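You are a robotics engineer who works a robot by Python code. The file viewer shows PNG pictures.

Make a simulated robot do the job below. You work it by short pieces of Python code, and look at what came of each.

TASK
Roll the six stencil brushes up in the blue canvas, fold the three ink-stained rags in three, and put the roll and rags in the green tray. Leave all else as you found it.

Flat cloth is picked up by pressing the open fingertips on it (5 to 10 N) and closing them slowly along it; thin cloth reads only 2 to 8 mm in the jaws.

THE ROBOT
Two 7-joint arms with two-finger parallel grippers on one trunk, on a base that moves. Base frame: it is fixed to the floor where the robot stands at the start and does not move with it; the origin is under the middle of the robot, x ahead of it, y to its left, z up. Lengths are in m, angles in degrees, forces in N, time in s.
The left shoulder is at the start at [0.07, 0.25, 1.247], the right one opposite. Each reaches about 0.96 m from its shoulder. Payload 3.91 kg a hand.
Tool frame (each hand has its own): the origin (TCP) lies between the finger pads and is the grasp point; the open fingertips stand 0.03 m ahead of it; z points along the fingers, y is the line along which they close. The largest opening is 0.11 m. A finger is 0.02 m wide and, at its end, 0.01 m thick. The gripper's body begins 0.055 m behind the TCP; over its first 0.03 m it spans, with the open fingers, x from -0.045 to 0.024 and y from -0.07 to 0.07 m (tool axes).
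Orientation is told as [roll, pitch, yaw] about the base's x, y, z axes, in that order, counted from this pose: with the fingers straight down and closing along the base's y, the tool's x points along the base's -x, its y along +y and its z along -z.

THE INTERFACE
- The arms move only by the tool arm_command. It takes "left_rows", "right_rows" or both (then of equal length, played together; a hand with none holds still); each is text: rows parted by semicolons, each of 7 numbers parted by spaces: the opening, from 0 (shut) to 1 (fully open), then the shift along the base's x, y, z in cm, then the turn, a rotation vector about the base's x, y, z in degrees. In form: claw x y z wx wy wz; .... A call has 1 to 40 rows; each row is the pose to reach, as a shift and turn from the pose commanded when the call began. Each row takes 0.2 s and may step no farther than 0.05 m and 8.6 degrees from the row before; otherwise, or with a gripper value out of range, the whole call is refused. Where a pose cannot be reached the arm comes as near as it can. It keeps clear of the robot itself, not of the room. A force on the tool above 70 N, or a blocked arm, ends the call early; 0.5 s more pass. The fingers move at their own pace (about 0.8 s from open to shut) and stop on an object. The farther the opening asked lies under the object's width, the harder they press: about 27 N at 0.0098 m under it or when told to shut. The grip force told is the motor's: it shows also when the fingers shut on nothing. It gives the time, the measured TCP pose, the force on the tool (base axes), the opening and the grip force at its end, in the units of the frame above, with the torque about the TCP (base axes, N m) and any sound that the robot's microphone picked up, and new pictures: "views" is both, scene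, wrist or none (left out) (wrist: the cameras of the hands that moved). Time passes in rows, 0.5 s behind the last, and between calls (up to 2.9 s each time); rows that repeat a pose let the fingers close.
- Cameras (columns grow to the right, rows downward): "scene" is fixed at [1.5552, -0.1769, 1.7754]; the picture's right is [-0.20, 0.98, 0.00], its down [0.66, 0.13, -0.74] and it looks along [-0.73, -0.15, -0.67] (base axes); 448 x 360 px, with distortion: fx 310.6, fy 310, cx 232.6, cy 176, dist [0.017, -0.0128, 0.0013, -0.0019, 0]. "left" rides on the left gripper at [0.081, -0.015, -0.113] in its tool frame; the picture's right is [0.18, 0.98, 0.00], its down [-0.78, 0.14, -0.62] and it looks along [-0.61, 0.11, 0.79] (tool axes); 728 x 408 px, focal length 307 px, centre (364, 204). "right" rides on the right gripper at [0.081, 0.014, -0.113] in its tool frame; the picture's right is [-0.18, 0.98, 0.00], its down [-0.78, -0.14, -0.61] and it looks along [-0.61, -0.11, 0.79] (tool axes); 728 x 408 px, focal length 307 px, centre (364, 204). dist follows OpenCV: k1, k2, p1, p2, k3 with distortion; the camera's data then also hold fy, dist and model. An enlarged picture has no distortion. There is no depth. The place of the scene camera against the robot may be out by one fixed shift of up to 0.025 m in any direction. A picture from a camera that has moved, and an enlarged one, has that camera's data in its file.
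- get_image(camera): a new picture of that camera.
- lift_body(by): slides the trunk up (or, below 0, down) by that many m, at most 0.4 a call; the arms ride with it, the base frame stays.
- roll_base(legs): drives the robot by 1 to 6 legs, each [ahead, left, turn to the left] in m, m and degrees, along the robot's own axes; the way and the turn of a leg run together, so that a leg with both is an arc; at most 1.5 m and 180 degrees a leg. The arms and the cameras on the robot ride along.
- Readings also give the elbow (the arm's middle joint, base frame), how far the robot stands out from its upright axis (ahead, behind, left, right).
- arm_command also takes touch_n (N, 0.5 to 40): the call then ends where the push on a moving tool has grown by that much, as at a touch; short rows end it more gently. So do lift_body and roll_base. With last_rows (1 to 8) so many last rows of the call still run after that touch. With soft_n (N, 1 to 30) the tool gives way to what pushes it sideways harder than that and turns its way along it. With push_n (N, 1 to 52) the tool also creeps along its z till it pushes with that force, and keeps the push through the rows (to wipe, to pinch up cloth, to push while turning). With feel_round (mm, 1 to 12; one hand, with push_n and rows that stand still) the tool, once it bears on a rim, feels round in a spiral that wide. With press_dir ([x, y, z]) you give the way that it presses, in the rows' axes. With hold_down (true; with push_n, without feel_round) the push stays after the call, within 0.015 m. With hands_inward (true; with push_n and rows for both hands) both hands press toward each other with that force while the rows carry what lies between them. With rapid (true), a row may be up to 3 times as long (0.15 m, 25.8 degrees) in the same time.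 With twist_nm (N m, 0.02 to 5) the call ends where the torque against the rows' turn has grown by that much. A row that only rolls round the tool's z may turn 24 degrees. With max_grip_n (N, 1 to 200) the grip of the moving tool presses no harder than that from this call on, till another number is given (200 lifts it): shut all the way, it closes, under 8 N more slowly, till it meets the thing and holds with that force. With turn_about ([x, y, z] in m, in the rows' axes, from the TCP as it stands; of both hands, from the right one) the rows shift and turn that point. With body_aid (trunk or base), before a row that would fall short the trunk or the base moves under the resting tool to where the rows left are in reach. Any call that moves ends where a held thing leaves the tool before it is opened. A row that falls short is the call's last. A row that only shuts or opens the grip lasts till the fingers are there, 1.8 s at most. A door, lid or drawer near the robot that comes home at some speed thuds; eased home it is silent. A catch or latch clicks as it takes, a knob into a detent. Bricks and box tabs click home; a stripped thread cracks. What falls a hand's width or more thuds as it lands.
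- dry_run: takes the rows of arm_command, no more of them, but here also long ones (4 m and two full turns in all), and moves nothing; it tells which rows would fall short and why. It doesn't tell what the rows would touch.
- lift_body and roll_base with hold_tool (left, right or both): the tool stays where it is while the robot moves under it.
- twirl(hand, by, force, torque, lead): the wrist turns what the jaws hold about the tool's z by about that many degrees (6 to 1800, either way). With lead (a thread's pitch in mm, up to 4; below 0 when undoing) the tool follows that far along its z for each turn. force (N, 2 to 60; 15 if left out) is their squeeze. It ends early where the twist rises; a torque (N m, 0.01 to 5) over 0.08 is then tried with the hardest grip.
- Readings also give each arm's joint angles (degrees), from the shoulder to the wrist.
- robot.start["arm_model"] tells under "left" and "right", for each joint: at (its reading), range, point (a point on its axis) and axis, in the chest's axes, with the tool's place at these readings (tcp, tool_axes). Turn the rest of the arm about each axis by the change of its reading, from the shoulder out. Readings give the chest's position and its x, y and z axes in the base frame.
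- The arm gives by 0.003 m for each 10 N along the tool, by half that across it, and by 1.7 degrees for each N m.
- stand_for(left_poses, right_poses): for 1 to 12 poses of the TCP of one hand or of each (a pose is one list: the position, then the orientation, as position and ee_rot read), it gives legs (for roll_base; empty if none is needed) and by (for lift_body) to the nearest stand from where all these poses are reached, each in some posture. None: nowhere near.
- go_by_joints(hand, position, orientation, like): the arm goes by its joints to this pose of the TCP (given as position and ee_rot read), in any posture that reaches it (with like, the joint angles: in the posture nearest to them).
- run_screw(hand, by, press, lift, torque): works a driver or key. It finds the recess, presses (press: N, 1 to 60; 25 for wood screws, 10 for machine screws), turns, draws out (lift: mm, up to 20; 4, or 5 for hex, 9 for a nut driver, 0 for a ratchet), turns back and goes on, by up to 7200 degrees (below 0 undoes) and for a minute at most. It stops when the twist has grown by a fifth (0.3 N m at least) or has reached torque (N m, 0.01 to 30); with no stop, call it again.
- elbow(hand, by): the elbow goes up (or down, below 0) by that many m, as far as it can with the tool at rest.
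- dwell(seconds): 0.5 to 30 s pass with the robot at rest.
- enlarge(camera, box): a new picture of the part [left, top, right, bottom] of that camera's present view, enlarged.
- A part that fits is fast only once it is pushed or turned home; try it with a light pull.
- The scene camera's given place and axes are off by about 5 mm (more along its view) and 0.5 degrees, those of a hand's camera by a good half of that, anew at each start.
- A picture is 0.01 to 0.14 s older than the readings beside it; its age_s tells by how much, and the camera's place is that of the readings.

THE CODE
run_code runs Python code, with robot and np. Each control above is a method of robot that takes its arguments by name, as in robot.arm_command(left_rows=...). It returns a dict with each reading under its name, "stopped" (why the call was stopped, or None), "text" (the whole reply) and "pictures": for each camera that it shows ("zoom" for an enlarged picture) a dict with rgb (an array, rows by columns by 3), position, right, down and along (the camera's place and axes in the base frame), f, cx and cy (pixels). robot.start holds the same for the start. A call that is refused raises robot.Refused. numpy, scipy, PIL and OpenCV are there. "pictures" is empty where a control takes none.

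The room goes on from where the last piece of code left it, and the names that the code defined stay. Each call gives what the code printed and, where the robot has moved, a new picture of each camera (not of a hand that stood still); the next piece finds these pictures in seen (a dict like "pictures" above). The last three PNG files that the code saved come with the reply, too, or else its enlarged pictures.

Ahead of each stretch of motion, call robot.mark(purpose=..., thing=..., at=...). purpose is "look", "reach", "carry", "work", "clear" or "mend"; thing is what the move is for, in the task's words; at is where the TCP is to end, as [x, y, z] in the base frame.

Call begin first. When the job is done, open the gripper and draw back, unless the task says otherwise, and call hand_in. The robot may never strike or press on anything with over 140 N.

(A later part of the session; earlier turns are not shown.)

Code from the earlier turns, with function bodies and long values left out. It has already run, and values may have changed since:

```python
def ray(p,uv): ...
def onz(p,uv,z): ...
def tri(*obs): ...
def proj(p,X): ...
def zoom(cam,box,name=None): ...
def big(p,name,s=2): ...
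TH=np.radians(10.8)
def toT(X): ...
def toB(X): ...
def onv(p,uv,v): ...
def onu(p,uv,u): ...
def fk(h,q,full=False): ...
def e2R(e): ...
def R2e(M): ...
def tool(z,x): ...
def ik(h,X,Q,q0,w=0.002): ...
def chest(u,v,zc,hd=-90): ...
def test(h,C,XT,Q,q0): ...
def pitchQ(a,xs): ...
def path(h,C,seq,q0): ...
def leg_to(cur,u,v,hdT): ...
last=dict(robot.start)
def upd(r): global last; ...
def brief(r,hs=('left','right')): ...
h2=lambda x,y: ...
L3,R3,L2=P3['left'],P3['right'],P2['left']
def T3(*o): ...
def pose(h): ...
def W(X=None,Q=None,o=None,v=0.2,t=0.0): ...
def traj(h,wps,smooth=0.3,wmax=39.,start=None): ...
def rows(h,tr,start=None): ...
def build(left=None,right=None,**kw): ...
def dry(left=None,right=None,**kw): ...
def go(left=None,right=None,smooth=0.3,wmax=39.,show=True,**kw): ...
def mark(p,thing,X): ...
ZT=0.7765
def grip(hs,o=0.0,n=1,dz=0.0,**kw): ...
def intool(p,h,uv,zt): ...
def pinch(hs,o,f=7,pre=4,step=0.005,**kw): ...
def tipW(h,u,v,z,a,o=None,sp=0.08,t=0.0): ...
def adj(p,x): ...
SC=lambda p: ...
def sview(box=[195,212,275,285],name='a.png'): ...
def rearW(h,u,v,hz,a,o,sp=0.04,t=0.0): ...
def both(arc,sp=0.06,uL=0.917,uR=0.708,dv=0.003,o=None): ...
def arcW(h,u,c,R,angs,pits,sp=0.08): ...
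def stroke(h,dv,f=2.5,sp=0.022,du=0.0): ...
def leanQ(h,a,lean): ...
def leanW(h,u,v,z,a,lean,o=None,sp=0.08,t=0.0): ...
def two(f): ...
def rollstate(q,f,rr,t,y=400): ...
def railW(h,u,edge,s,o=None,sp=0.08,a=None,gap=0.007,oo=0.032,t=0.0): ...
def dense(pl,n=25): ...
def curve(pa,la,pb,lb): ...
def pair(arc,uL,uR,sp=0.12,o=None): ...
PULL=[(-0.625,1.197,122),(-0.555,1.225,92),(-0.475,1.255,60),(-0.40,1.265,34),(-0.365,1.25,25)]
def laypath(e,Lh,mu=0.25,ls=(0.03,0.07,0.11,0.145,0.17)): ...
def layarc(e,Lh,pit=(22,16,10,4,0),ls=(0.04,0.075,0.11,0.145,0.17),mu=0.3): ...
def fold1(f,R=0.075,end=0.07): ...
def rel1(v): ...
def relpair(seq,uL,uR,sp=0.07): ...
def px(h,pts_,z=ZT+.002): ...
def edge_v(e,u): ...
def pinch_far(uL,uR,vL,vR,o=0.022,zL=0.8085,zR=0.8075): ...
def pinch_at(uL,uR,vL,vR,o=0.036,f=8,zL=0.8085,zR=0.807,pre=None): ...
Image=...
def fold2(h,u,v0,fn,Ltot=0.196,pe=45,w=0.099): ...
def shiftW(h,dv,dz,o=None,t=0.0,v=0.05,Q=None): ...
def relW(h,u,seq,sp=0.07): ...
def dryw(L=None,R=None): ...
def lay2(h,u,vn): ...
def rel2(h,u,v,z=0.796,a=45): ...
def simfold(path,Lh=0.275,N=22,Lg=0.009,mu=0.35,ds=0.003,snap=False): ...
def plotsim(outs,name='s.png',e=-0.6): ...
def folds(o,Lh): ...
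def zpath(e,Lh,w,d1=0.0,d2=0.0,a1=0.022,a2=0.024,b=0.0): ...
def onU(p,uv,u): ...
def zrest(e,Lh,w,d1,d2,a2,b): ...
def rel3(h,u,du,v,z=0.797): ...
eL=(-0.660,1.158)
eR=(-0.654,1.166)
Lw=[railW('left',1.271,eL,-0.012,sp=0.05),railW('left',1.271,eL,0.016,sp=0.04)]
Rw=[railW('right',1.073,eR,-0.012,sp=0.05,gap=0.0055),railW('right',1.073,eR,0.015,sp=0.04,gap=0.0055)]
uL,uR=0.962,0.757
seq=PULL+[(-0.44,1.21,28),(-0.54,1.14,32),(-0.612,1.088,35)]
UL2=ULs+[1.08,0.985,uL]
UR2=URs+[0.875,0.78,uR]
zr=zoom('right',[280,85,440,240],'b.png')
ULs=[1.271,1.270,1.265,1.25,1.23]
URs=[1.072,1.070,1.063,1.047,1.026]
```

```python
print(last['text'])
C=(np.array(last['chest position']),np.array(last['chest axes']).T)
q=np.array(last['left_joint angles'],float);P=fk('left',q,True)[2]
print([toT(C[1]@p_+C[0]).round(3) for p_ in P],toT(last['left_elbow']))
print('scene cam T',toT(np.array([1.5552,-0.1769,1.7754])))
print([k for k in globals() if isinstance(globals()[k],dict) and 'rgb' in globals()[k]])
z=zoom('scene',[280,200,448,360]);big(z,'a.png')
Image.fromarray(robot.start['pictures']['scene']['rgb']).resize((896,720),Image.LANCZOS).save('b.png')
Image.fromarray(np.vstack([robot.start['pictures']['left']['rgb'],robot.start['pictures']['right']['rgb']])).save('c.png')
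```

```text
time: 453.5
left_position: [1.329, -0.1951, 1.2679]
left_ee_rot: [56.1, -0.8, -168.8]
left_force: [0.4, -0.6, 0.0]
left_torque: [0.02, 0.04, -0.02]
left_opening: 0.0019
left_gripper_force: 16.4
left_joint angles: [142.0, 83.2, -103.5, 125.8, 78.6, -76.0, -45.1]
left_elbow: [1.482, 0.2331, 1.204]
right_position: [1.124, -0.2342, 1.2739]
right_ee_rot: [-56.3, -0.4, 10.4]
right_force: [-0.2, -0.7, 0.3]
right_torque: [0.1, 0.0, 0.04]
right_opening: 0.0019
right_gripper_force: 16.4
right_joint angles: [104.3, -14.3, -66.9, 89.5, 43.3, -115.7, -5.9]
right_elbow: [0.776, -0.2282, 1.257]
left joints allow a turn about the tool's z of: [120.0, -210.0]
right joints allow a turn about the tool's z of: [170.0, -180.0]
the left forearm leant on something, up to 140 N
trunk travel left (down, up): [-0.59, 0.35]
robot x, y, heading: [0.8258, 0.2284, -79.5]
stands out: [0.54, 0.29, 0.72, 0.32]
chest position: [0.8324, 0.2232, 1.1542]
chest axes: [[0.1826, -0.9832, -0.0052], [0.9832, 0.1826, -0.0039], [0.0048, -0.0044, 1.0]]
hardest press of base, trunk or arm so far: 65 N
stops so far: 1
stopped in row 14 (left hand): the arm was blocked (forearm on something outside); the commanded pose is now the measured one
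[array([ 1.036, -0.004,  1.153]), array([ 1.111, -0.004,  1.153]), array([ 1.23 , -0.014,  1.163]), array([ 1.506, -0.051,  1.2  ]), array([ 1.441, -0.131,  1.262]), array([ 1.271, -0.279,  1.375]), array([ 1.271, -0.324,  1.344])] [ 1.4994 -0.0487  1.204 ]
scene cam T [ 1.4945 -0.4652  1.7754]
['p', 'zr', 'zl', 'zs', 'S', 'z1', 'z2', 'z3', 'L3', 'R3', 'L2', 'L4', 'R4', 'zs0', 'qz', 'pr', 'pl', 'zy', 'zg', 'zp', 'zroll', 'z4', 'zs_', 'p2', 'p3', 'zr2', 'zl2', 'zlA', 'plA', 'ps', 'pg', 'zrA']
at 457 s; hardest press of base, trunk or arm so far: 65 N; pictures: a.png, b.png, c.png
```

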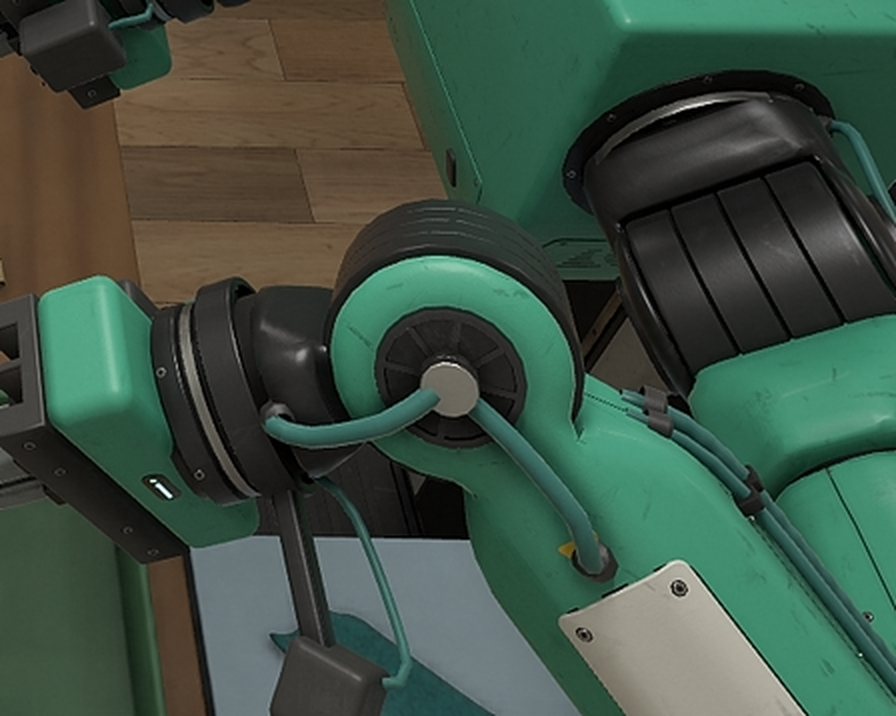

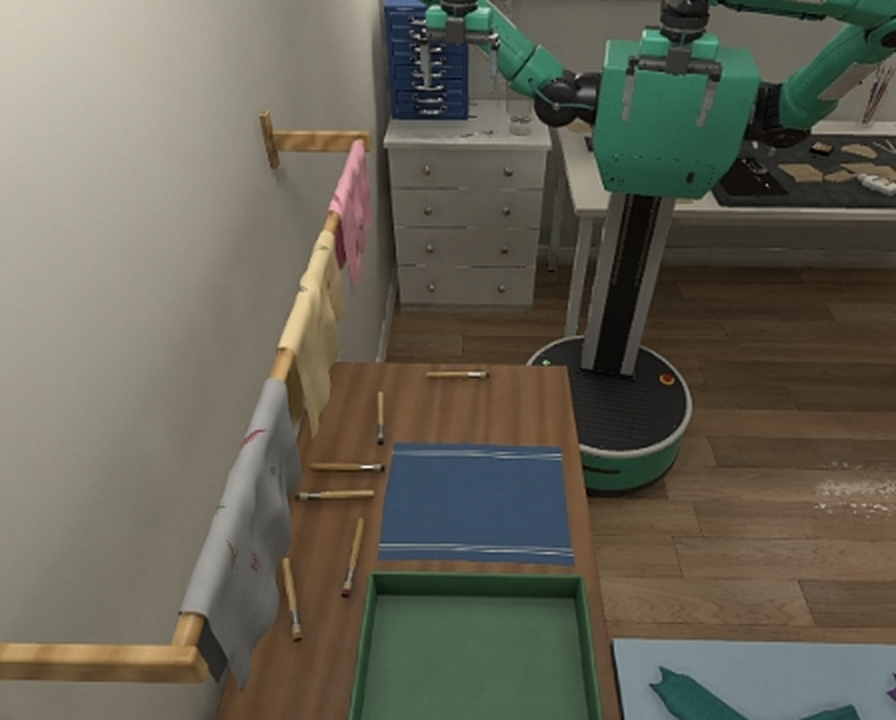

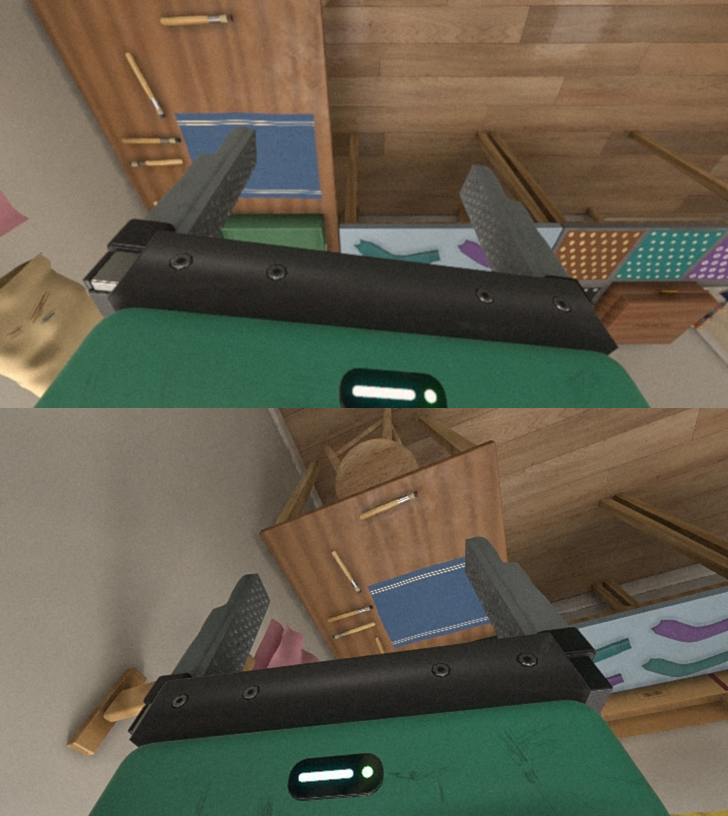

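```python
def onV(p,uv,v):
    o,d=ray(p,uv);o=toT(o);d=toT(d);return o+d*(v-o[1])/d[1]
print([onV(zr,q,-0.825).round(3) for q in [(55,268),(110,307),(160,342)]])
s0=robot.start['pictures']
for zt in (0.7765,0.85):
    print(zt,[toT(onz(s0['right'],q,zt)).round(3) for q in [(590,220),(727,188),(610,283),(727,262),(605,330),(727,300)]])
ims=[globals()[k]['rgb'] for k in ['L2','L3','R3','L4','R4'] if globals()[k]['rgb'].shape==(408,728,3)]
ims+= [np.zeros_like(ims[0])]*(6-len(ims))
Image.fromarray(np.vstack([np.hstack(ims[i:i+2]) for i in (0,2,4)])).save('b.png')
Image.fromarray(s0['right']['rgb'][170:,540:]).resize((752,952),Image.LANCZOS).save('a.png')
Image.fromarray(s0['left']['rgb'][200:,540:]).resize((752,832),Image.LANCZOS).save('c.png')
```

```text
[array([ 1.668, -0.825,  2.36 ]), array([ 1.647, -0.825,  2.13 ]), array([ 1.63 , -0.825,  1.963])]
0.7765 [array([ 1.069, -0.032,  0.776]), array([1.077, 0.324, 0.776]), array([1.431, 0.054, 0.776]), array([1.447, 0.421, 0.776]), array([1.778, 0.065, 0.776]), array([1.707, 0.488, 0.776])]
0.85 [array([ 0.985, -0.075,  0.85 ]), array([0.992, 0.245, 0.85 ]), array([1.31 , 0.003, 0.85 ]), array([1.325, 0.332, 0.85 ]), array([1.622, 0.012, 0.85 ]), array([1.559, 0.393, 0.85 ])]
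at 457 s; hardest press of base, trunk or arm so far: 65 N; pictures: b.png, a.png, c.png
```

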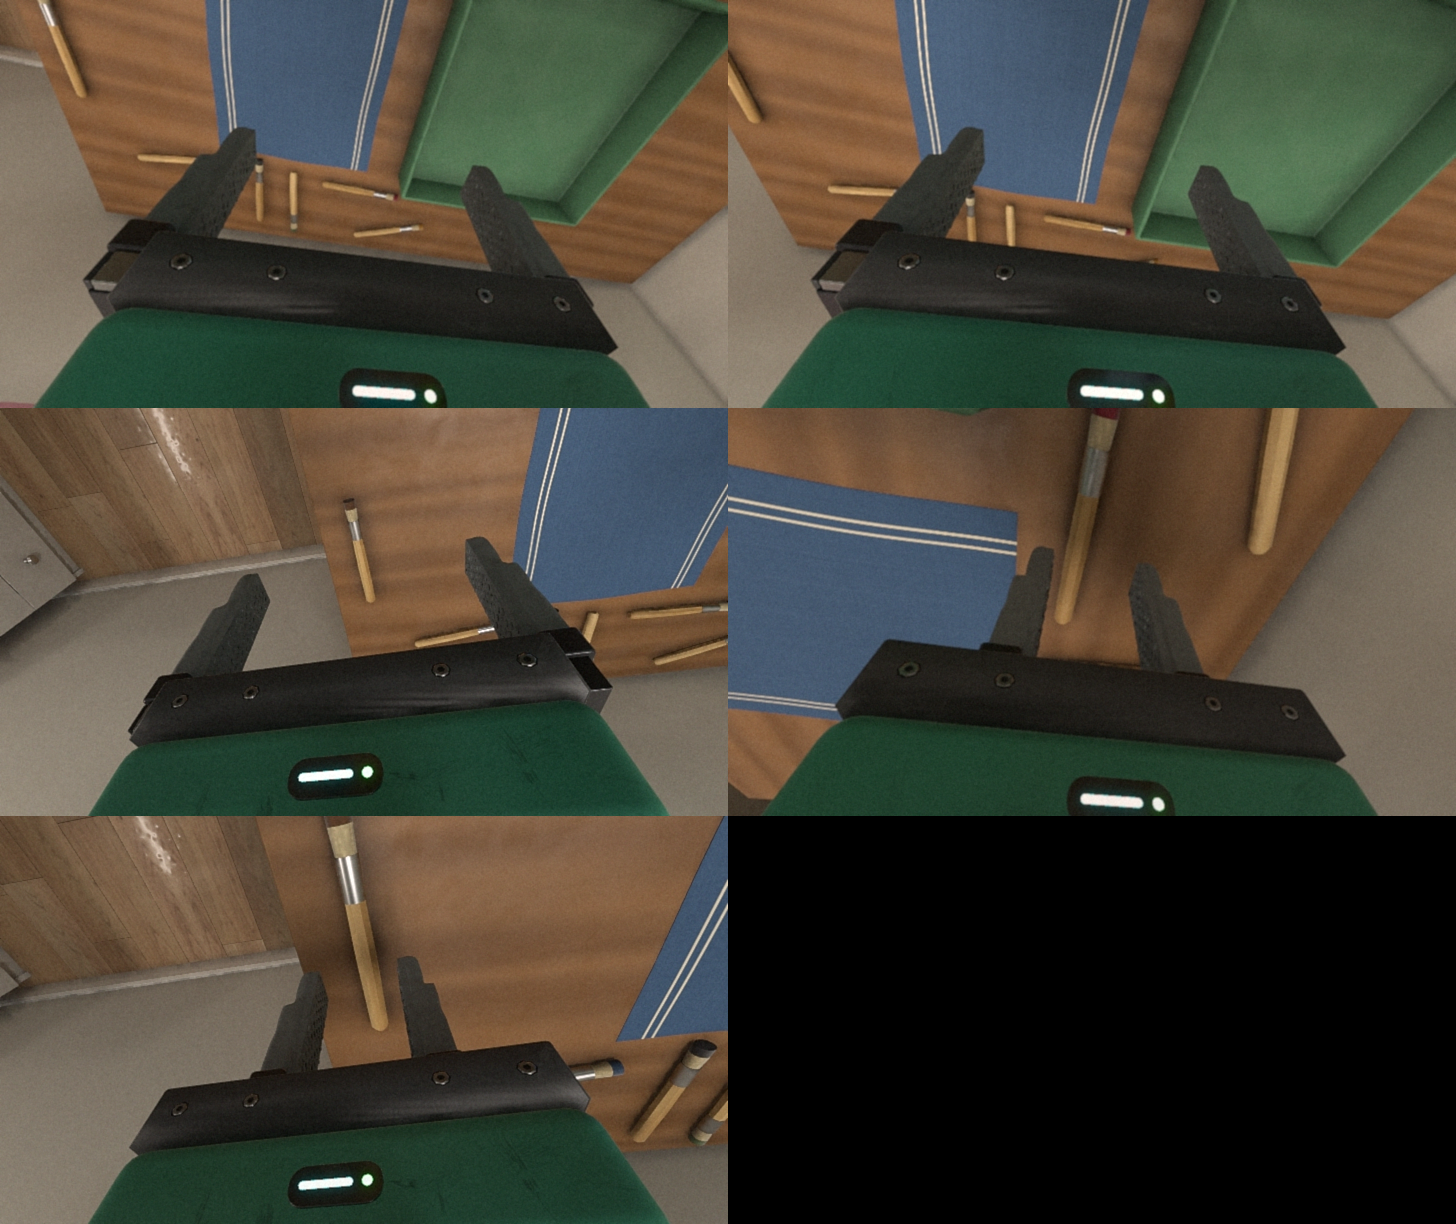

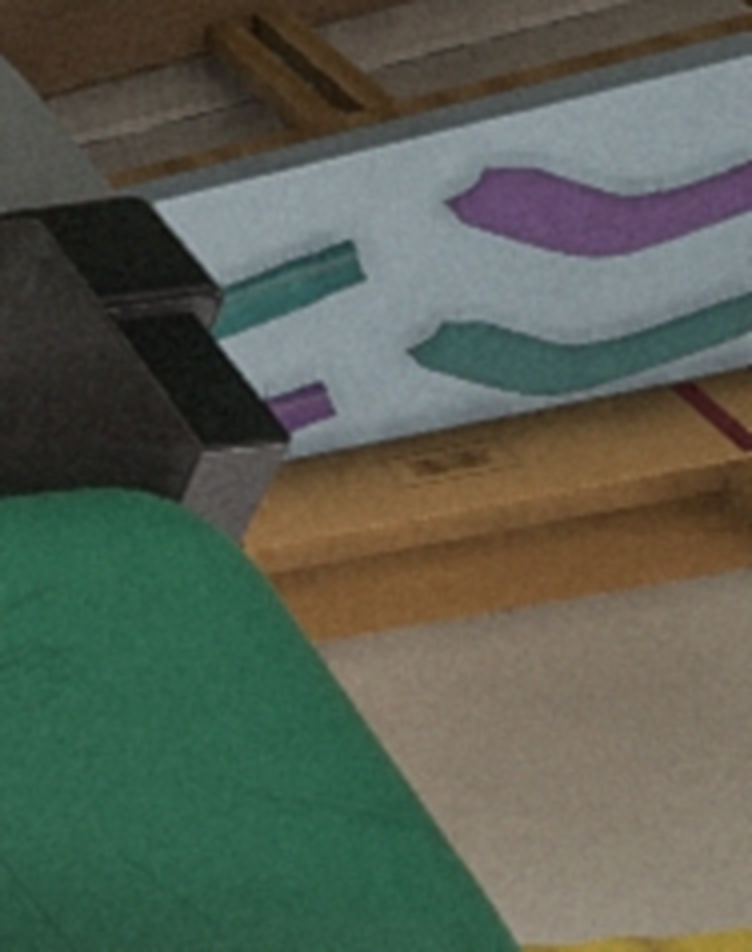

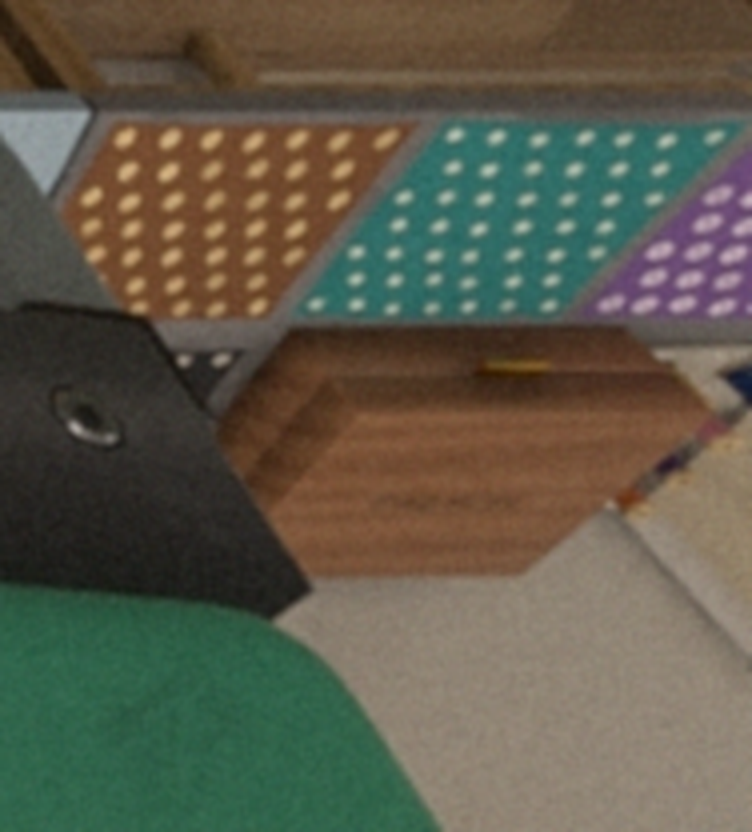

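```python
print('table corner',toT(onz(L2,(632,283),ZT)),toT(onz(L2,(727,207),ZT)),toT(onz(L3,(665,317),ZT)))
for q in [(672,406),(727,402),(622,329),(727,313)]: print(onU(s0['right'],q,1.58).round(3))
# elbow along candidate ways on
def elbows(h,ws):
    q=np.array(last[h+'_joint angles'],float);out=[]
    for w_ in ws:
        q,e_,el=test(h,C,w_['X'],w_['Q'],q);out.append(np.r_[el,e_])
    return np.array(out).round(3)
for h in ('left','right'): print((pose(h)[0]+0.03*toT(pose(h)[1][:,2])).round(3))
seq=[(-0.466,1.25,55),(-0.468,1.24,50),(-0.48,1.21,42),(-0.53,1.15,36),(-0.612,1.088,35)]
Lw,Rw=pair(seq,[1.25,1.20,1.09,0.99,0.962],[1.046,0.995,0.885,0.785,0.757])
print(elbows('left',Lw))
pr=robot.get_image(camera='right')['pictures']['right'];pl=robot.get_image(camera='left')['pictures']['left']
Image.fromarray(np.vstack([pl['rgb'],pr['rgb']])).save('b.png')
```

```text
table corner [ 1.6673 -0.8111  0.7765] [ 1.6796 -0.5587  0.7765] [ 1.6709 -0.8051  0.7765]
[1.58  0.039 1.129]
[1.58  0.176 1.135]
[1.58  0.051 0.877]
[1.58  0.372 0.884]
[ 1.269 -0.466  1.251]
[ 1.06  -0.466  1.257]
[[ 1.502 -0.083  1.195  0.   ]
 [ 1.486 -0.131  1.217  0.   ]
 [ 1.428 -0.213  1.281  0.   ]
 [ 1.344 -0.294  1.302  0.   ]
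 [ 1.303 -0.341  1.257  0.   ]]
at 460 s; hardest press of base, trunk or arm so far: 65 N; pictures: b.png
```

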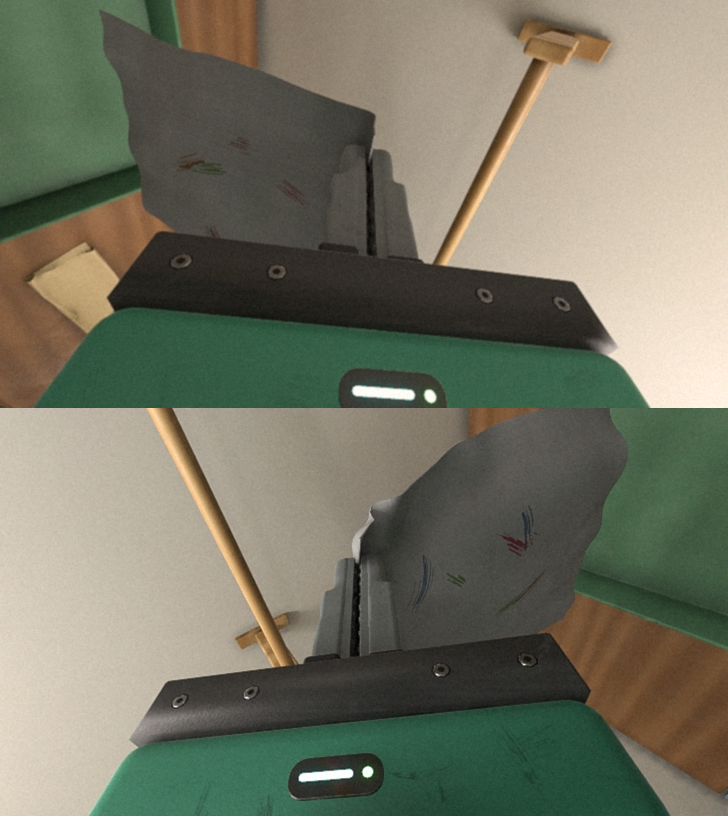

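```python
uL,uR=0.962,0.757
seq=[(-0.495,1.235,54),(-0.53,1.20,46),(-0.57,1.175,39),(-0.595,1.148,36),(-0.612,1.088,35)]
Lw,Rw=pair(seq,[1.24,1.15,1.03,0.968,uL],[1.035,0.945,0.825,0.763,uR],sp=0.12)
Lw[-1]['v']=Rw[-1]['v']=0.06
print(elbows('left',Lw))
r=dry(Lw,Rw,smooth=0.9)
if 'every row' in r['text']:
    mark('carry','ink-stained rag (grey)',(Lw[-1]['X']+Rw[-1]['X'])/2)
    go(Lw,Rw,smooth=0.9);print(toT(last['left_elbow']));ps=sview([150,180,260,300])
```

```text
[[ 1.496 -0.105  1.201  0.   ]
 [ 1.454 -0.195  1.236  0.   ]
 [ 1.365 -0.285  1.285  0.   ]
 [ 1.309 -0.324  1.292  0.   ]
 [ 1.303 -0.341  1.256  0.   ]]
25 rows: every row is in reach
t 461.5 stopped: stopped in row 3 (left hand): the arm was blocked (forearm on something outside); the commanded pose is now the measured one []
  left [ 1.2693 -0.4418  1.2626] rot [55.6, -1.4, -168.2] F [ 0.  -0.5  0.1] open 0.0019 grip 16.4 q [ 141.   83. -104.  126.   78.  -76.  -44.]
  right [ 1.0572 -0.443   1.2694] rot [-55.8, 0.0, 10.5] F [ 0.4 -0.5  0.2] open 0.0019 grip 15.7 q [ 105.  -13.  -68.   90.   46. -114.   -5.]
    left off by 0.3746
    right off by 0.3711
[ 1.4992 -0.0507  1.204 ]
at 462 s; hardest press of base, trunk or arm so far: 76 N; pictures: scene, right, left, a.png
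```

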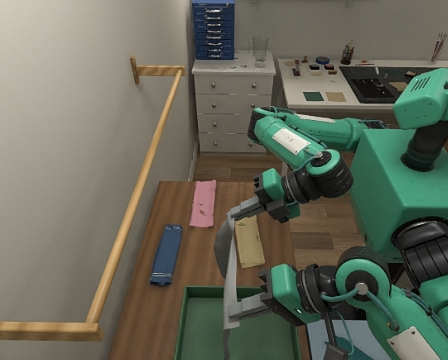

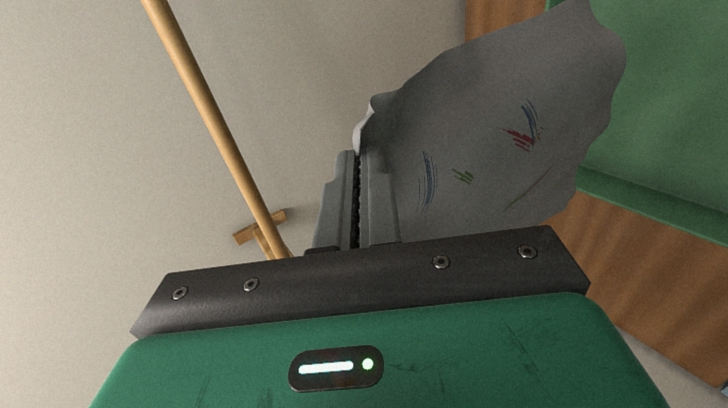

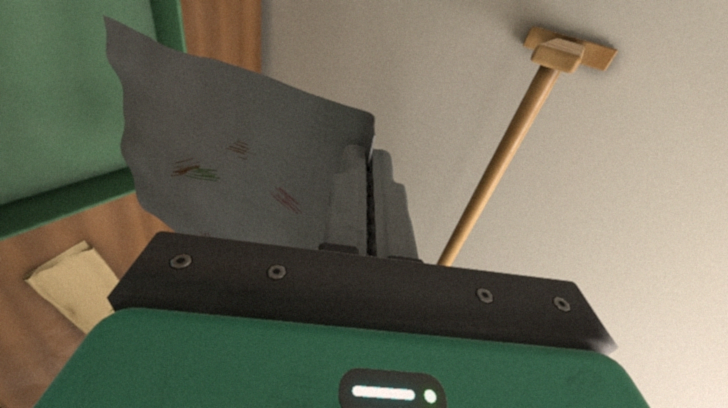

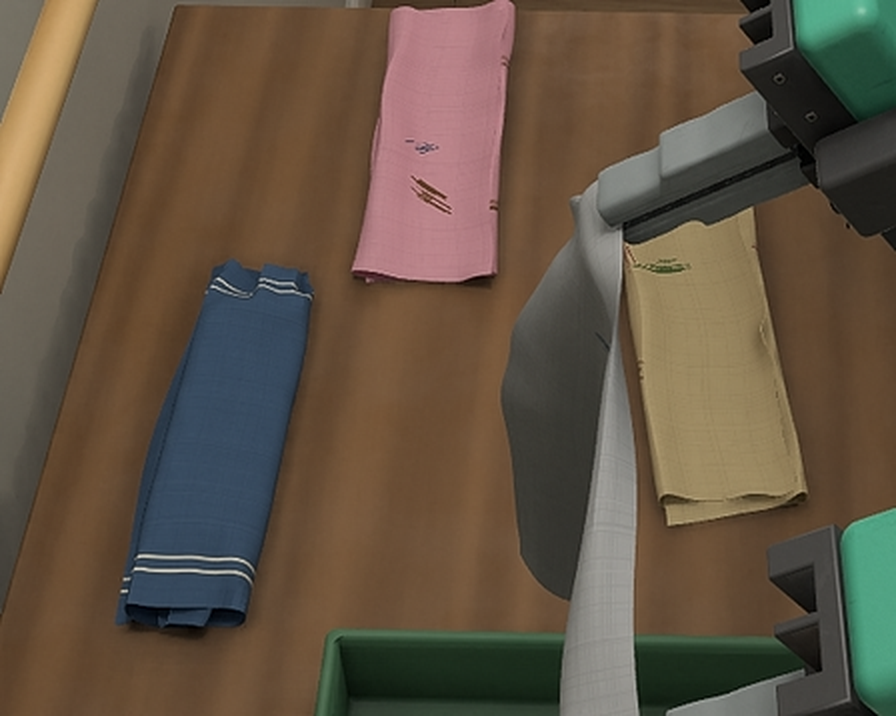

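```python
print(last['text'])
print(toT(np.array(s0['right']['position'])))
for u in (1.2,1.3,1.4,1.5,1.6,1.68): print(onU(s0['right'],(672,406),u).round(3),onU(s0['right'],(727,402),u).round(3))
Image.fromarray(s0['right']['rgb'][370:,630:]).resize((980,380),Image.LANCZOS).save('a.png')
print(robot.start['arm_model']['left'].keys() if isinstance(robot.start['arm_model']['left'],dict) else '')
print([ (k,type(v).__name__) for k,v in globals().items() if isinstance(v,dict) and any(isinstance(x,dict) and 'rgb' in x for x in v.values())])
import os;print(os.listdir('.'))
```

```text
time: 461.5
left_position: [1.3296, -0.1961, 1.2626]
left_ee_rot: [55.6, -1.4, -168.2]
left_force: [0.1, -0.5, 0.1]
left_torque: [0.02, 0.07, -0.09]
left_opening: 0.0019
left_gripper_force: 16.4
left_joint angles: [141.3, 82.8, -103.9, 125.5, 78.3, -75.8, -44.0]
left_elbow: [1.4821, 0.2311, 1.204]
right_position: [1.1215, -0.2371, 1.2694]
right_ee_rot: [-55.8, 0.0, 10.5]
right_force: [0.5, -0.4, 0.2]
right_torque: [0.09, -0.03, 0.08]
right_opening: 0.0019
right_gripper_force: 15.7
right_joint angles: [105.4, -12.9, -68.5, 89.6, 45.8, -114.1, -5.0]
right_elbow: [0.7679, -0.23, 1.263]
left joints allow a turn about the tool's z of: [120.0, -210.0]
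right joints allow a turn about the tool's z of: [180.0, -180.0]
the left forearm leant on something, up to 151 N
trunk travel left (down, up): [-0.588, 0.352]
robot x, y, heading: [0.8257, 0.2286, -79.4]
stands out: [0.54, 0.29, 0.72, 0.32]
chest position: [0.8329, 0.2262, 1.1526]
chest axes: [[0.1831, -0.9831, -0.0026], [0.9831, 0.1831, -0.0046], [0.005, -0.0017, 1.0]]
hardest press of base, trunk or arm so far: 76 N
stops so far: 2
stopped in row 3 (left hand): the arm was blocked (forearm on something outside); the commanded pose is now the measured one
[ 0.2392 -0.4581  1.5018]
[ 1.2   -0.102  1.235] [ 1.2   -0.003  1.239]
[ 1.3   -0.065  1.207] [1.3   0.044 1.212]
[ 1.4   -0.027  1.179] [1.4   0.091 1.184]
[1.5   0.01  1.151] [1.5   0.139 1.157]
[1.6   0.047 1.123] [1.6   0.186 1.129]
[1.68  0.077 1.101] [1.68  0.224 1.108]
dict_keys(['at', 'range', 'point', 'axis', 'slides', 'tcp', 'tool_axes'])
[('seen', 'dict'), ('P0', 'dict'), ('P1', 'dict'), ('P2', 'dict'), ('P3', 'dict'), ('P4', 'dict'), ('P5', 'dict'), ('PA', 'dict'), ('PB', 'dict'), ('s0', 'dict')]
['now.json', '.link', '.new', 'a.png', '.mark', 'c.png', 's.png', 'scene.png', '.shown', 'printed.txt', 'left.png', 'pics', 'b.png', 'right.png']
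at 462 s; hardest press of base, trunk or arm so far: 76 N; pictures: a.png
```

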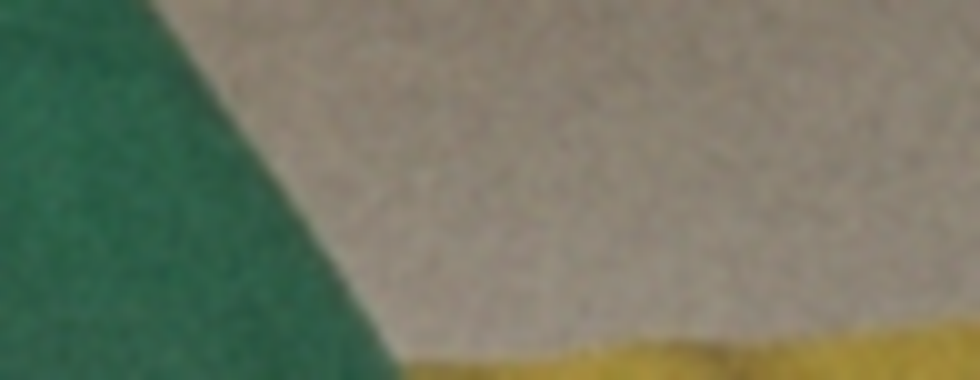

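```python
tgt=toB(np.array([1.55,-0.05,1.25]))
for k in ['P0','P1','P2','P3','P4','P5','PA','PB','s0','seen']:
    for c,p_ in globals()[k].items():
        if c in('left','right'):
            d=(tgt-np.array(p_['position']))@np.array(p_['along'])
            print(k,c,toT(np.array(p_['position'])).round(2),toT(np.array(p_['along'])).round(2),round(d,2),proj(p_,tgt).round())
print(robot.start['arm_model']['left']['range'])
```

```text
P0 right [ 0.24 -0.46  1.5 ] [ 0.57 -0.22 -0.79] 0.85 [[671. 456.]]
P0 left [ 0.4  -0.15  1.51] [ 0.61 -0.   -0.79] 0.91 [[399. 457.]]
P1 right [ 0.31 -0.29  1.23] [ 0.58 -0.22 -0.79] 0.64 [[684. 610.]]
P1 left [0.4  0.07 1.26] [ 0.62 -0.01 -0.79] 0.71 [[319. 590.]]
P2 left [ 0.88 -0.32  1.26] [ 0.12 -0.6  -0.79] -0.07 [[-2630.   687.]]
P2 right [ 0.51 -0.31  1.23] [-0.09 -0.61 -0.79] -0.27 [[-757.  571.]]
P3 right [ 0.51 -0.31  1.13] [-0.1  -0.61 -0.79] -0.35 [[-508.  437.]]
P3 left [ 0.88 -0.32  1.16] [ 0.12 -0.6  -0.79] -0.15 [[-1088.   316.]]
P4 right [ 0.49 -0.41  0.96] [-0.09 -0.61 -0.79] -0.54 [[-199.  336.]]
P4 left [ 1.02 -0.65  0.97] [-0.6  -0.11 -0.79] -0.61 [[616. 368.]]
P5 right [ 0.63 -0.51  0.91] [ 0.6   0.53 -0.59] 0.6 [[728. 485.]]
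P5 left [ 1.   -0.51  0.91] [-0.6   0.53 -0.6 ] -0.28 [[849. 846.]]
PA right [ 0.55 -0.38  1.08] [ 0.61 -0.78 -0.16] 0.32 [[ 490. 1161.]]
PA left [ 0.92 -0.38  1.09] [-0.6  -0.78 -0.17] -0.67 [[292. 325.]]
PB left [ 1.03 -0.37  1.09] [-0.62 -0.77 -0.17] -0.6 [[297. 288.]]
PB right [ 0.67 -0.37  1.08] [ 0.59 -0.79 -0.16] 0.24 [[ 506. 1359.]]
s0 right [ 0.24 -0.46  1.5 ] [ 0.57 -0.22 -0.79] 0.85 [[671. 456.]]
s0 left [ 0.4  -0.15  1.51] [ 0.61 -0.   -0.79] 0.91 [[399. 457.]]
seen right [ 0.98 -0.34  1.32] [ 0.6  -0.72 -0.35] 0.16 [[ 982. 1235.]]
seen left [ 1.35 -0.34  1.31] [-0.6  -0.72 -0.34] -0.31 [[532. 268.]]
[[-66.0, 170.0], [-23.0, 147.0], [-147.0, 147.0], [2.0, 144.0], [-164.0, 164.0], [-115.0, 115.0], [-172.0, 172.0]]
at 462 s; hardest press of base, trunk or arm so far: 76 N; pictures: none, as the robot has not moved
```

```python
mark('mend','ink-stained rag (grey)',[1.269,-0.442,1.248])
r=upd(robot.lift_body(by=-0.015));print(r['text']);print(toT(last['left_elbow']))
```

```text
time: 463.0
left_position: [1.3269, -0.1969, 1.2475]
left_ee_rot: [55.8, -1.0, -168.4]
left_force: [0.4, -0.2, 0.2]
left_torque: [0.03, 0.03, -0.01]
left_opening: 0.0019
left_gripper_force: 16.4
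left_joint angles: [141.3, 82.9, -104.3, 125.7, 78.0, -75.4, -44.2]
left_elbow: [1.482, 0.2309, 1.1901]
right_position: [1.1214, -0.2367, 1.2526]
right_ee_rot: [-55.9, 0.0, 10.5]
right_force: [-0.4, -0.5, 0.3]
right_torque: [0.08, -0.03, 0.07]
right_opening: 0.0019
right_gripper_force: 16.7
right_joint angles: [105.3, -13.2, -68.9, 89.6, 45.6, -114.0, -4.8]
right_elbow: [0.7702, -0.2301, 1.2468]
the left forearm leant on something, up to 86 N
trunk travel left (down, up): [-0.573, 0.367]
robot x, y, heading: [0.8259, 0.2285, -79.4]
stands out: [0.54, 0.29, 0.72, 0.32]
chest position: [0.8309, 0.2258, 1.1386]
chest axes: [[0.1831, -0.9831, -0.0026], [0.9831, 0.1831, -0.0027], [0.0031, -0.002, 1.0]]
hardest press of base, trunk or arm so far: 76 N
stops so far: 2
[ 1.499  -0.0509  1.1901]
at 463 s; hardest press of base, trunk or arm so far: 76 N; pictures: scene, right, left
```

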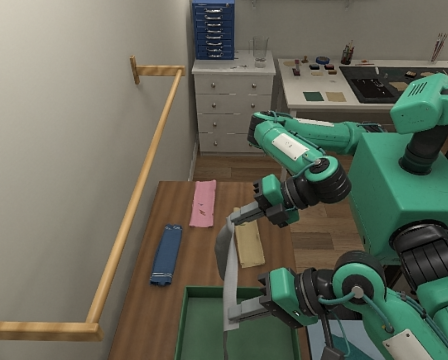

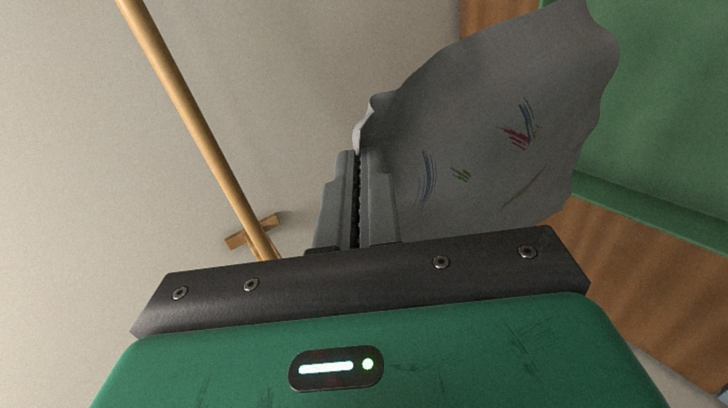

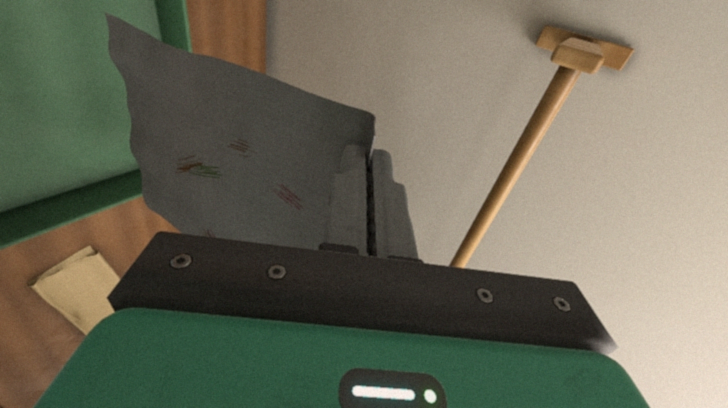

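```python
r=upd(robot.dwell(seconds=0.5));print(r['text'])
```

```text
time: 465.4
left_position: [1.3271, -0.1976, 1.248]
left_ee_rot: [55.7, -1.0, -168.4]
left_force: [0.4, -0.3, 0.2]
left_mean force: [0.24, -0.16, 0.2]
left_torque: [0.04, 0.04, 0.0]
left_opening: 0.0019
left_gripper_force: 15.9
left_joint angles: [141.4, 82.8, -104.2, 125.6, 78.1, -75.5, -44.2]
left_elbow: [1.482, 0.2309, 1.1901]
right_position: [1.1208, -0.2378, 1.2531]
right_ee_rot: [-55.8, -0.1, 10.5]
right_force: [-0.4, -0.7, 0.4]
right_mean force: [-0.45, -0.58, 0.33]
right_torque: [0.1, -0.02, 0.07]
right_opening: 0.0019
right_gripper_force: 16.2
right_joint angles: [105.3, -13.2, -68.8, 89.4, 45.7, -113.9, -4.9]
right_elbow: [0.7691, -0.23, 1.2469]
trunk travel left (down, up): [-0.573, 0.367]
robot x, y, heading: [0.8257, 0.2285, -79.4]
stands out: [0.54, 0.29, 0.72, 0.32]
chest position: [0.8304, 0.2254, 1.1383]
chest axes: [[0.1831, -0.9831, -0.003], [0.9831, 0.1831, -0.0024], [0.0029, -0.0025, 1.0]]
hardest press of base, trunk or arm so far: 76 N
stops so far: 2
at 465 s; hardest press of base, trunk or arm so far: 76 N; pictures: scene
```

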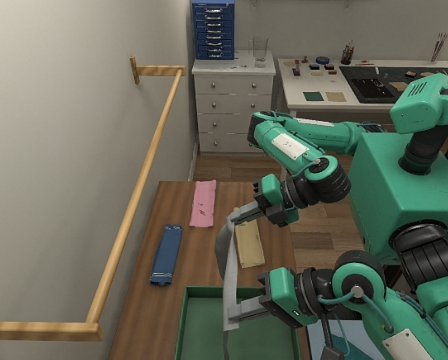

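```python
C=(np.array(last['chest position']),np.array(last['chest axes']).T)
rb=last['robot x, y, heading'];print('base T',toT(np.array([rb[0],rb[1],0])),rb[2]-TH if TH>1 else TH)
def chest(u,v,hd,z):
    "hd: turn toward +u from facing the wall"
    a=np.radians(-90+hd);Rm=np.array([toB([np.cos(a),np.sin(a),0]),toB([-np.sin(a),np.cos(a),0]),[0,0,1]]).T
    return (toB([u,v,z]),Rm)
def maxelb(h,Cc,q):
    P=[toT(Cc[1]@p_+Cc[0]) for p_ in fk(h,q,True)[2]];S_,E_,W_=P[1],P[3],P[5]
    a=(W_-S_)/np.linalg.norm(W_-S_);c=S_+a*((E_-S_)@a);rr=np.linalg.norm(E_-c)
    return c[0]+rr*np.sqrt(1-a[0]**2)
q0={'left':np.array([84,19,-100,110,80,-81,3.]),'right':np.array([94,46,-113,90,85,-65,-30.])}
tasks={'foldA':((0.962,0.757),(-0.612,1.088,35)),'foldB':((0.962,0.757),(-0.635,0.837,15)),'foldC':((0.962,0.757),(-0.53,0.797,45)),
 'roll':((0.95,0.74),(-0.71,0.78,12)),'grey':((0.955,0.745),(-0.55,0.78,0)),'yel':((0.845,0.64),(-0.405,0.78,0)),'pink':((0.68,0.475),(-0.595,0.78,0)),
 'trayF':((1.262,1.055),(-0.55,0.79,0)),'trayN':((1.262,1.055),(-0.35,0.79,0)),'trayUp':((1.262,1.055),(-0.40,0.92,0))}
def evalstand(u,v,hd,z):
    Cc=chest(u,v,hd,z);bad=[];me=0
    for k,((a,b),t_) in tasks.items():
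        for h,uu in (('left',a),('right',b)):
            w_=tipW(h,uu,*t_);q,e_,el=test(h,Cc,w_['X'],w_['Q'],q0[h])
            if e_>0.002 or q[3]<12 or q[1]<-20: bad.append(k+h[0])
            if h=='left': me=max(me,maxelb(h,Cc,q))
    return round(me,3),bad
for u in (0.62,0.68,0.74):
    for v in (0.01,0.06):
        for hd in (0,10,20):
            print(u,v,hd,evalstand(u,v,hd,1.11))
```

```text
base T [0.8539 0.0697 0.    ] 0.1884955592153876
0.62 0.01 0 (np.float64(1.272), ['trayFr', 'trayNr', 'trayUpr'])
0.62 0.01 10 (np.float64(1.28), ['trayFr', 'trayNr', 'trayUpr'])
0.62 0.01 20 (np.float64(1.279), ['trayFr', 'trayNr', 'trayUpr'])
0.62 0.06 0 (np.float64(1.272), ['trayFr', 'trayNr', 'trayUpr'])
0.62 0.06 10 (np.float64(1.279), ['trayFr', 'trayNr', 'trayUpr'])
0.62 0.06 20 (np.float64(1.273), ['trayFr', 'trayNr', 'trayUpr'])
0.68 0.01 0 (np.float64(1.332), ['trayFr', 'trayNr', 'trayUpr'])
0.68 0.01 10 (np.float64(1.34), ['trayFr', 'trayNr', 'trayUpr'])
0.68 0.01 20 (np.float64(1.339), [])
0.68 0.06 0 (np.float64(1.333), ['trayFr', 'trayNr', 'trayUpr'])
0.68 0.06 10 (np.float64(1.338), ['trayFr', 'trayNr', 'trayUpr'])
0.68 0.06 20 (np.float64(1.332), ['pinkl'])
0.74 0.01 0 (np.float64(1.393), ['trayFr', 'trayNr', 'trayUpr'])
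0.74 0.01 10 (np.float64(1.4), [])
0.74 0.01 20 (np.float64(1.397), ['pinkl'])
0.74 0.06 0 (np.float64(1.392), ['trayFr', 'trayNr', 'trayUpr'])
0.74 0.06 10 (np.float64(1.396), ['trayFr'])
0.74 0.06 20 (np.float64(1.388), ['pinkl'])
at 465 s; hardest press of base, trunk or arm so far: 76 N; pictures: none, as the robot has not moved
```

```python
mark('carry','ink-stained rag (grey)',[1.103,-0.442,1.218])
r=upd(robot.lift_body(by=-0.03));print([l for l in r['text'].split('\n') if 'leant' in l or 'stopp' in l],toT(last['left_elbow']))
if 'leant' not in r['text']:
    r=upd(robot.roll_base(legs=[leg_to(last['robot x, y, heading'],0.69,0.07,-90)]));print(r['text']);print(toT(last['left_elbow']),pose('left')[0],pose('right')[0])
```

```text
[] [ 1.4988 -0.0521  1.1589]
time: 468.6
left_position: [1.1673, -0.2262, 1.218]
left_ee_rot: [55.7, -0.9, -168.2]
left_force: [0.4, -0.3, 0.1]
left_torque: [0.03, 0.04, -0.01]
left_opening: 0.0019
left_gripper_force: 16.5
left_joint angles: [140.0, 82.8, -102.7, 125.5, 78.0, -75.8, -44.4]
left_elbow: [1.321, 0.2019, 1.159]
right_position: [0.9616, -0.2668, 1.2233]
right_ee_rot: [-55.8, -0.2, 10.7]
right_force: [0.0, -0.8, 0.7]
right_torque: [0.14, 0.01, 0.02]
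right_opening: 0.0019
right_gripper_force: 16.5
right_joint angles: [105.2, -13.3, -68.6, 89.4, 45.5, -114.0, -5.0]
right_elbow: [0.61, -0.2599, 1.216]
trunk travel left (down, up): [-0.543, 0.397]
robot x, y, heading: [0.6643, 0.1941, -79.3]
stands out: [0.54, 0.29, 0.72, 0.32]
chest position: [0.6694, 0.1951, 1.1079]
chest axes: [[0.1859, -0.9826, -0.003], [0.9826, 0.1859, -0.0026], [0.0032, -0.0025, 1.0]]
hardest press of base, trunk or arm so far: 76 N
stops so far: 2
[ 1.3354 -0.0492  1.159 ] [ 1.1042 -0.4409  1.218 ] [ 0.8946 -0.4423  1.2233]
at 469 s; hardest press of base, trunk or arm so far: 76 N; pictures: scene, right, left
```

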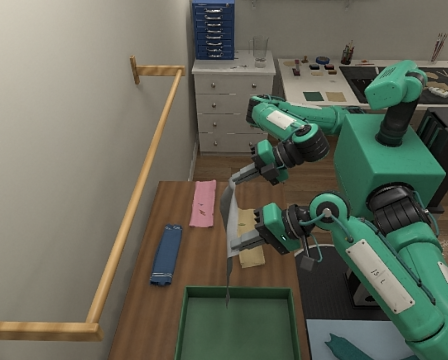

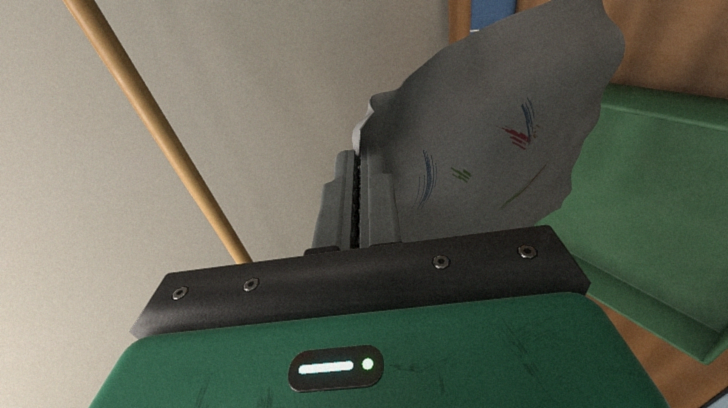

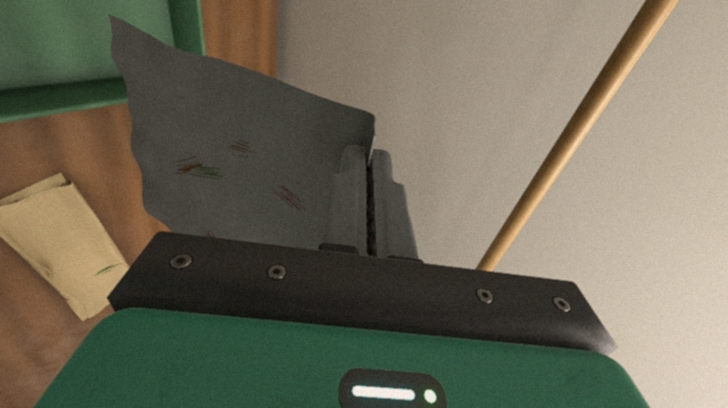

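```python
uL,uR=0.962,0.755
seq=[(-0.52,1.185,47),(-0.58,1.155,38),(-0.60,1.128,36),(-0.612,1.092,35)]
Lw,Rw=pair(seq,[1.04,0.975,0.963,uL],[0.832,0.768,0.756,uR],sp=0.11)
Lw[-1]['v']=Rw[-1]['v']=0.06
r=dry(Lw,Rw,smooth=0.9)
if 'every row' in r['text']:
    mark('carry','ink-stained rag (grey)',(Lw[-1]['X']+Rw[-1]['X'])/2)
    go(Lw,Rw,smooth=0.9);print(toT(last['left_elbow']));ps=sview([150,180,260,300])
```

```text
18 rows: every row is in reach
t 474.6 stopped: None []
  left [ 0.9613 -0.595   1.1165] rot [35.0, 0.0, -169.1] F [ 0.5 -0.3 -0.1] open 0.0019 grip 16.1 q [ 123.   50. -108.  104.   83.  -71.  -35.]
  right [ 0.7546 -0.5947  1.1165] rot [-35.2, 0.1, 10.8] F [-0.4 -0.4  0.5] open 0.0019 grip 16.5 q [101.   8. -79.  85.  65. -95. -17.]
[ 1.2351 -0.2336  1.2499]
at 475 s; hardest press of base, trunk or arm so far: 76 N; pictures: scene, right, left, a.png
```

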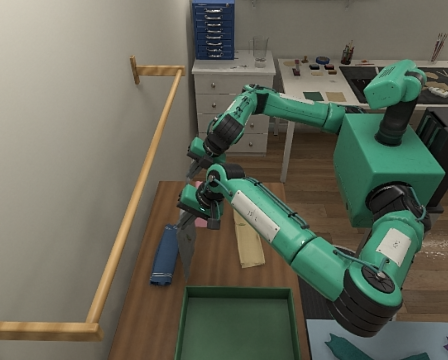

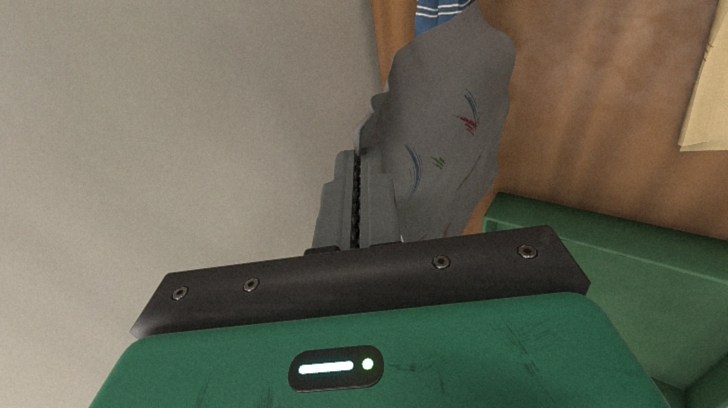

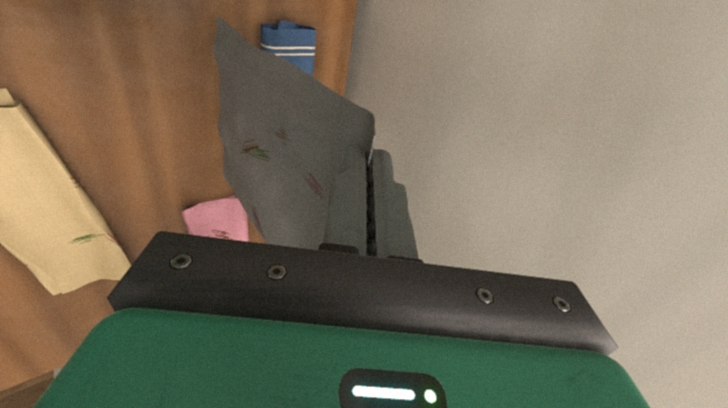

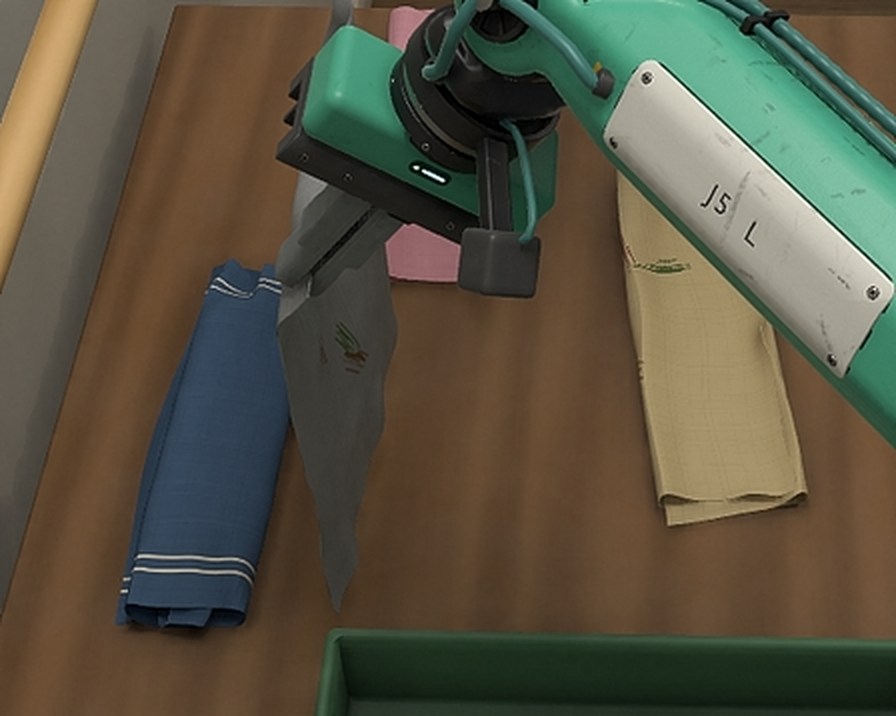

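```python
print('+u bottom',T3((seen['left'],(220,17)),(ps,h2(338,613))))
print('-u bottom',onU(seen['right'],(478,0),0.735))
print('tray corner',T3((seen['right'],(497,194)),(ps,h2(328,632))))
print('pink end',px('left',[(183,211),(240,198)],z=ZT+.008),'roll',px('left',[(262,24),(315,27)],z=ZT+.015),[toT(onz(ps,h2(*q),ZT+.015)) for q in [(245,622),(125,618)]])
pl=robot.get_image(camera='left')['pictures']['left'];pr=robot.get_image(camera='right')['pictures']['right']
Image.fromarray(np.vstack([pl['rgb'],pr['rgb']])).save('b.png')
```

```text
+u bottom (array([ 0.9745, -0.6163,  0.8179]), [0.0001, 0.0001])
-u bottom [ 0.735  -0.6735  0.7446]
tray corner (array([ 0.9808, -0.6171,  0.8071]), [0.005, 0.005])
pink end [[ 0.7077 -0.5466  0.7845]
 [ 0.7084 -0.6301  0.7845]] roll [[ 0.9662 -0.6702  0.7915]
 [ 0.9677 -0.7412  0.7915]] [array([ 0.9661, -0.6726,  0.7915]), array([ 0.9647, -0.7411,  0.7915])]
at 475 s; hardest press of base, trunk or arm so far: 76 N; pictures: b.png
```

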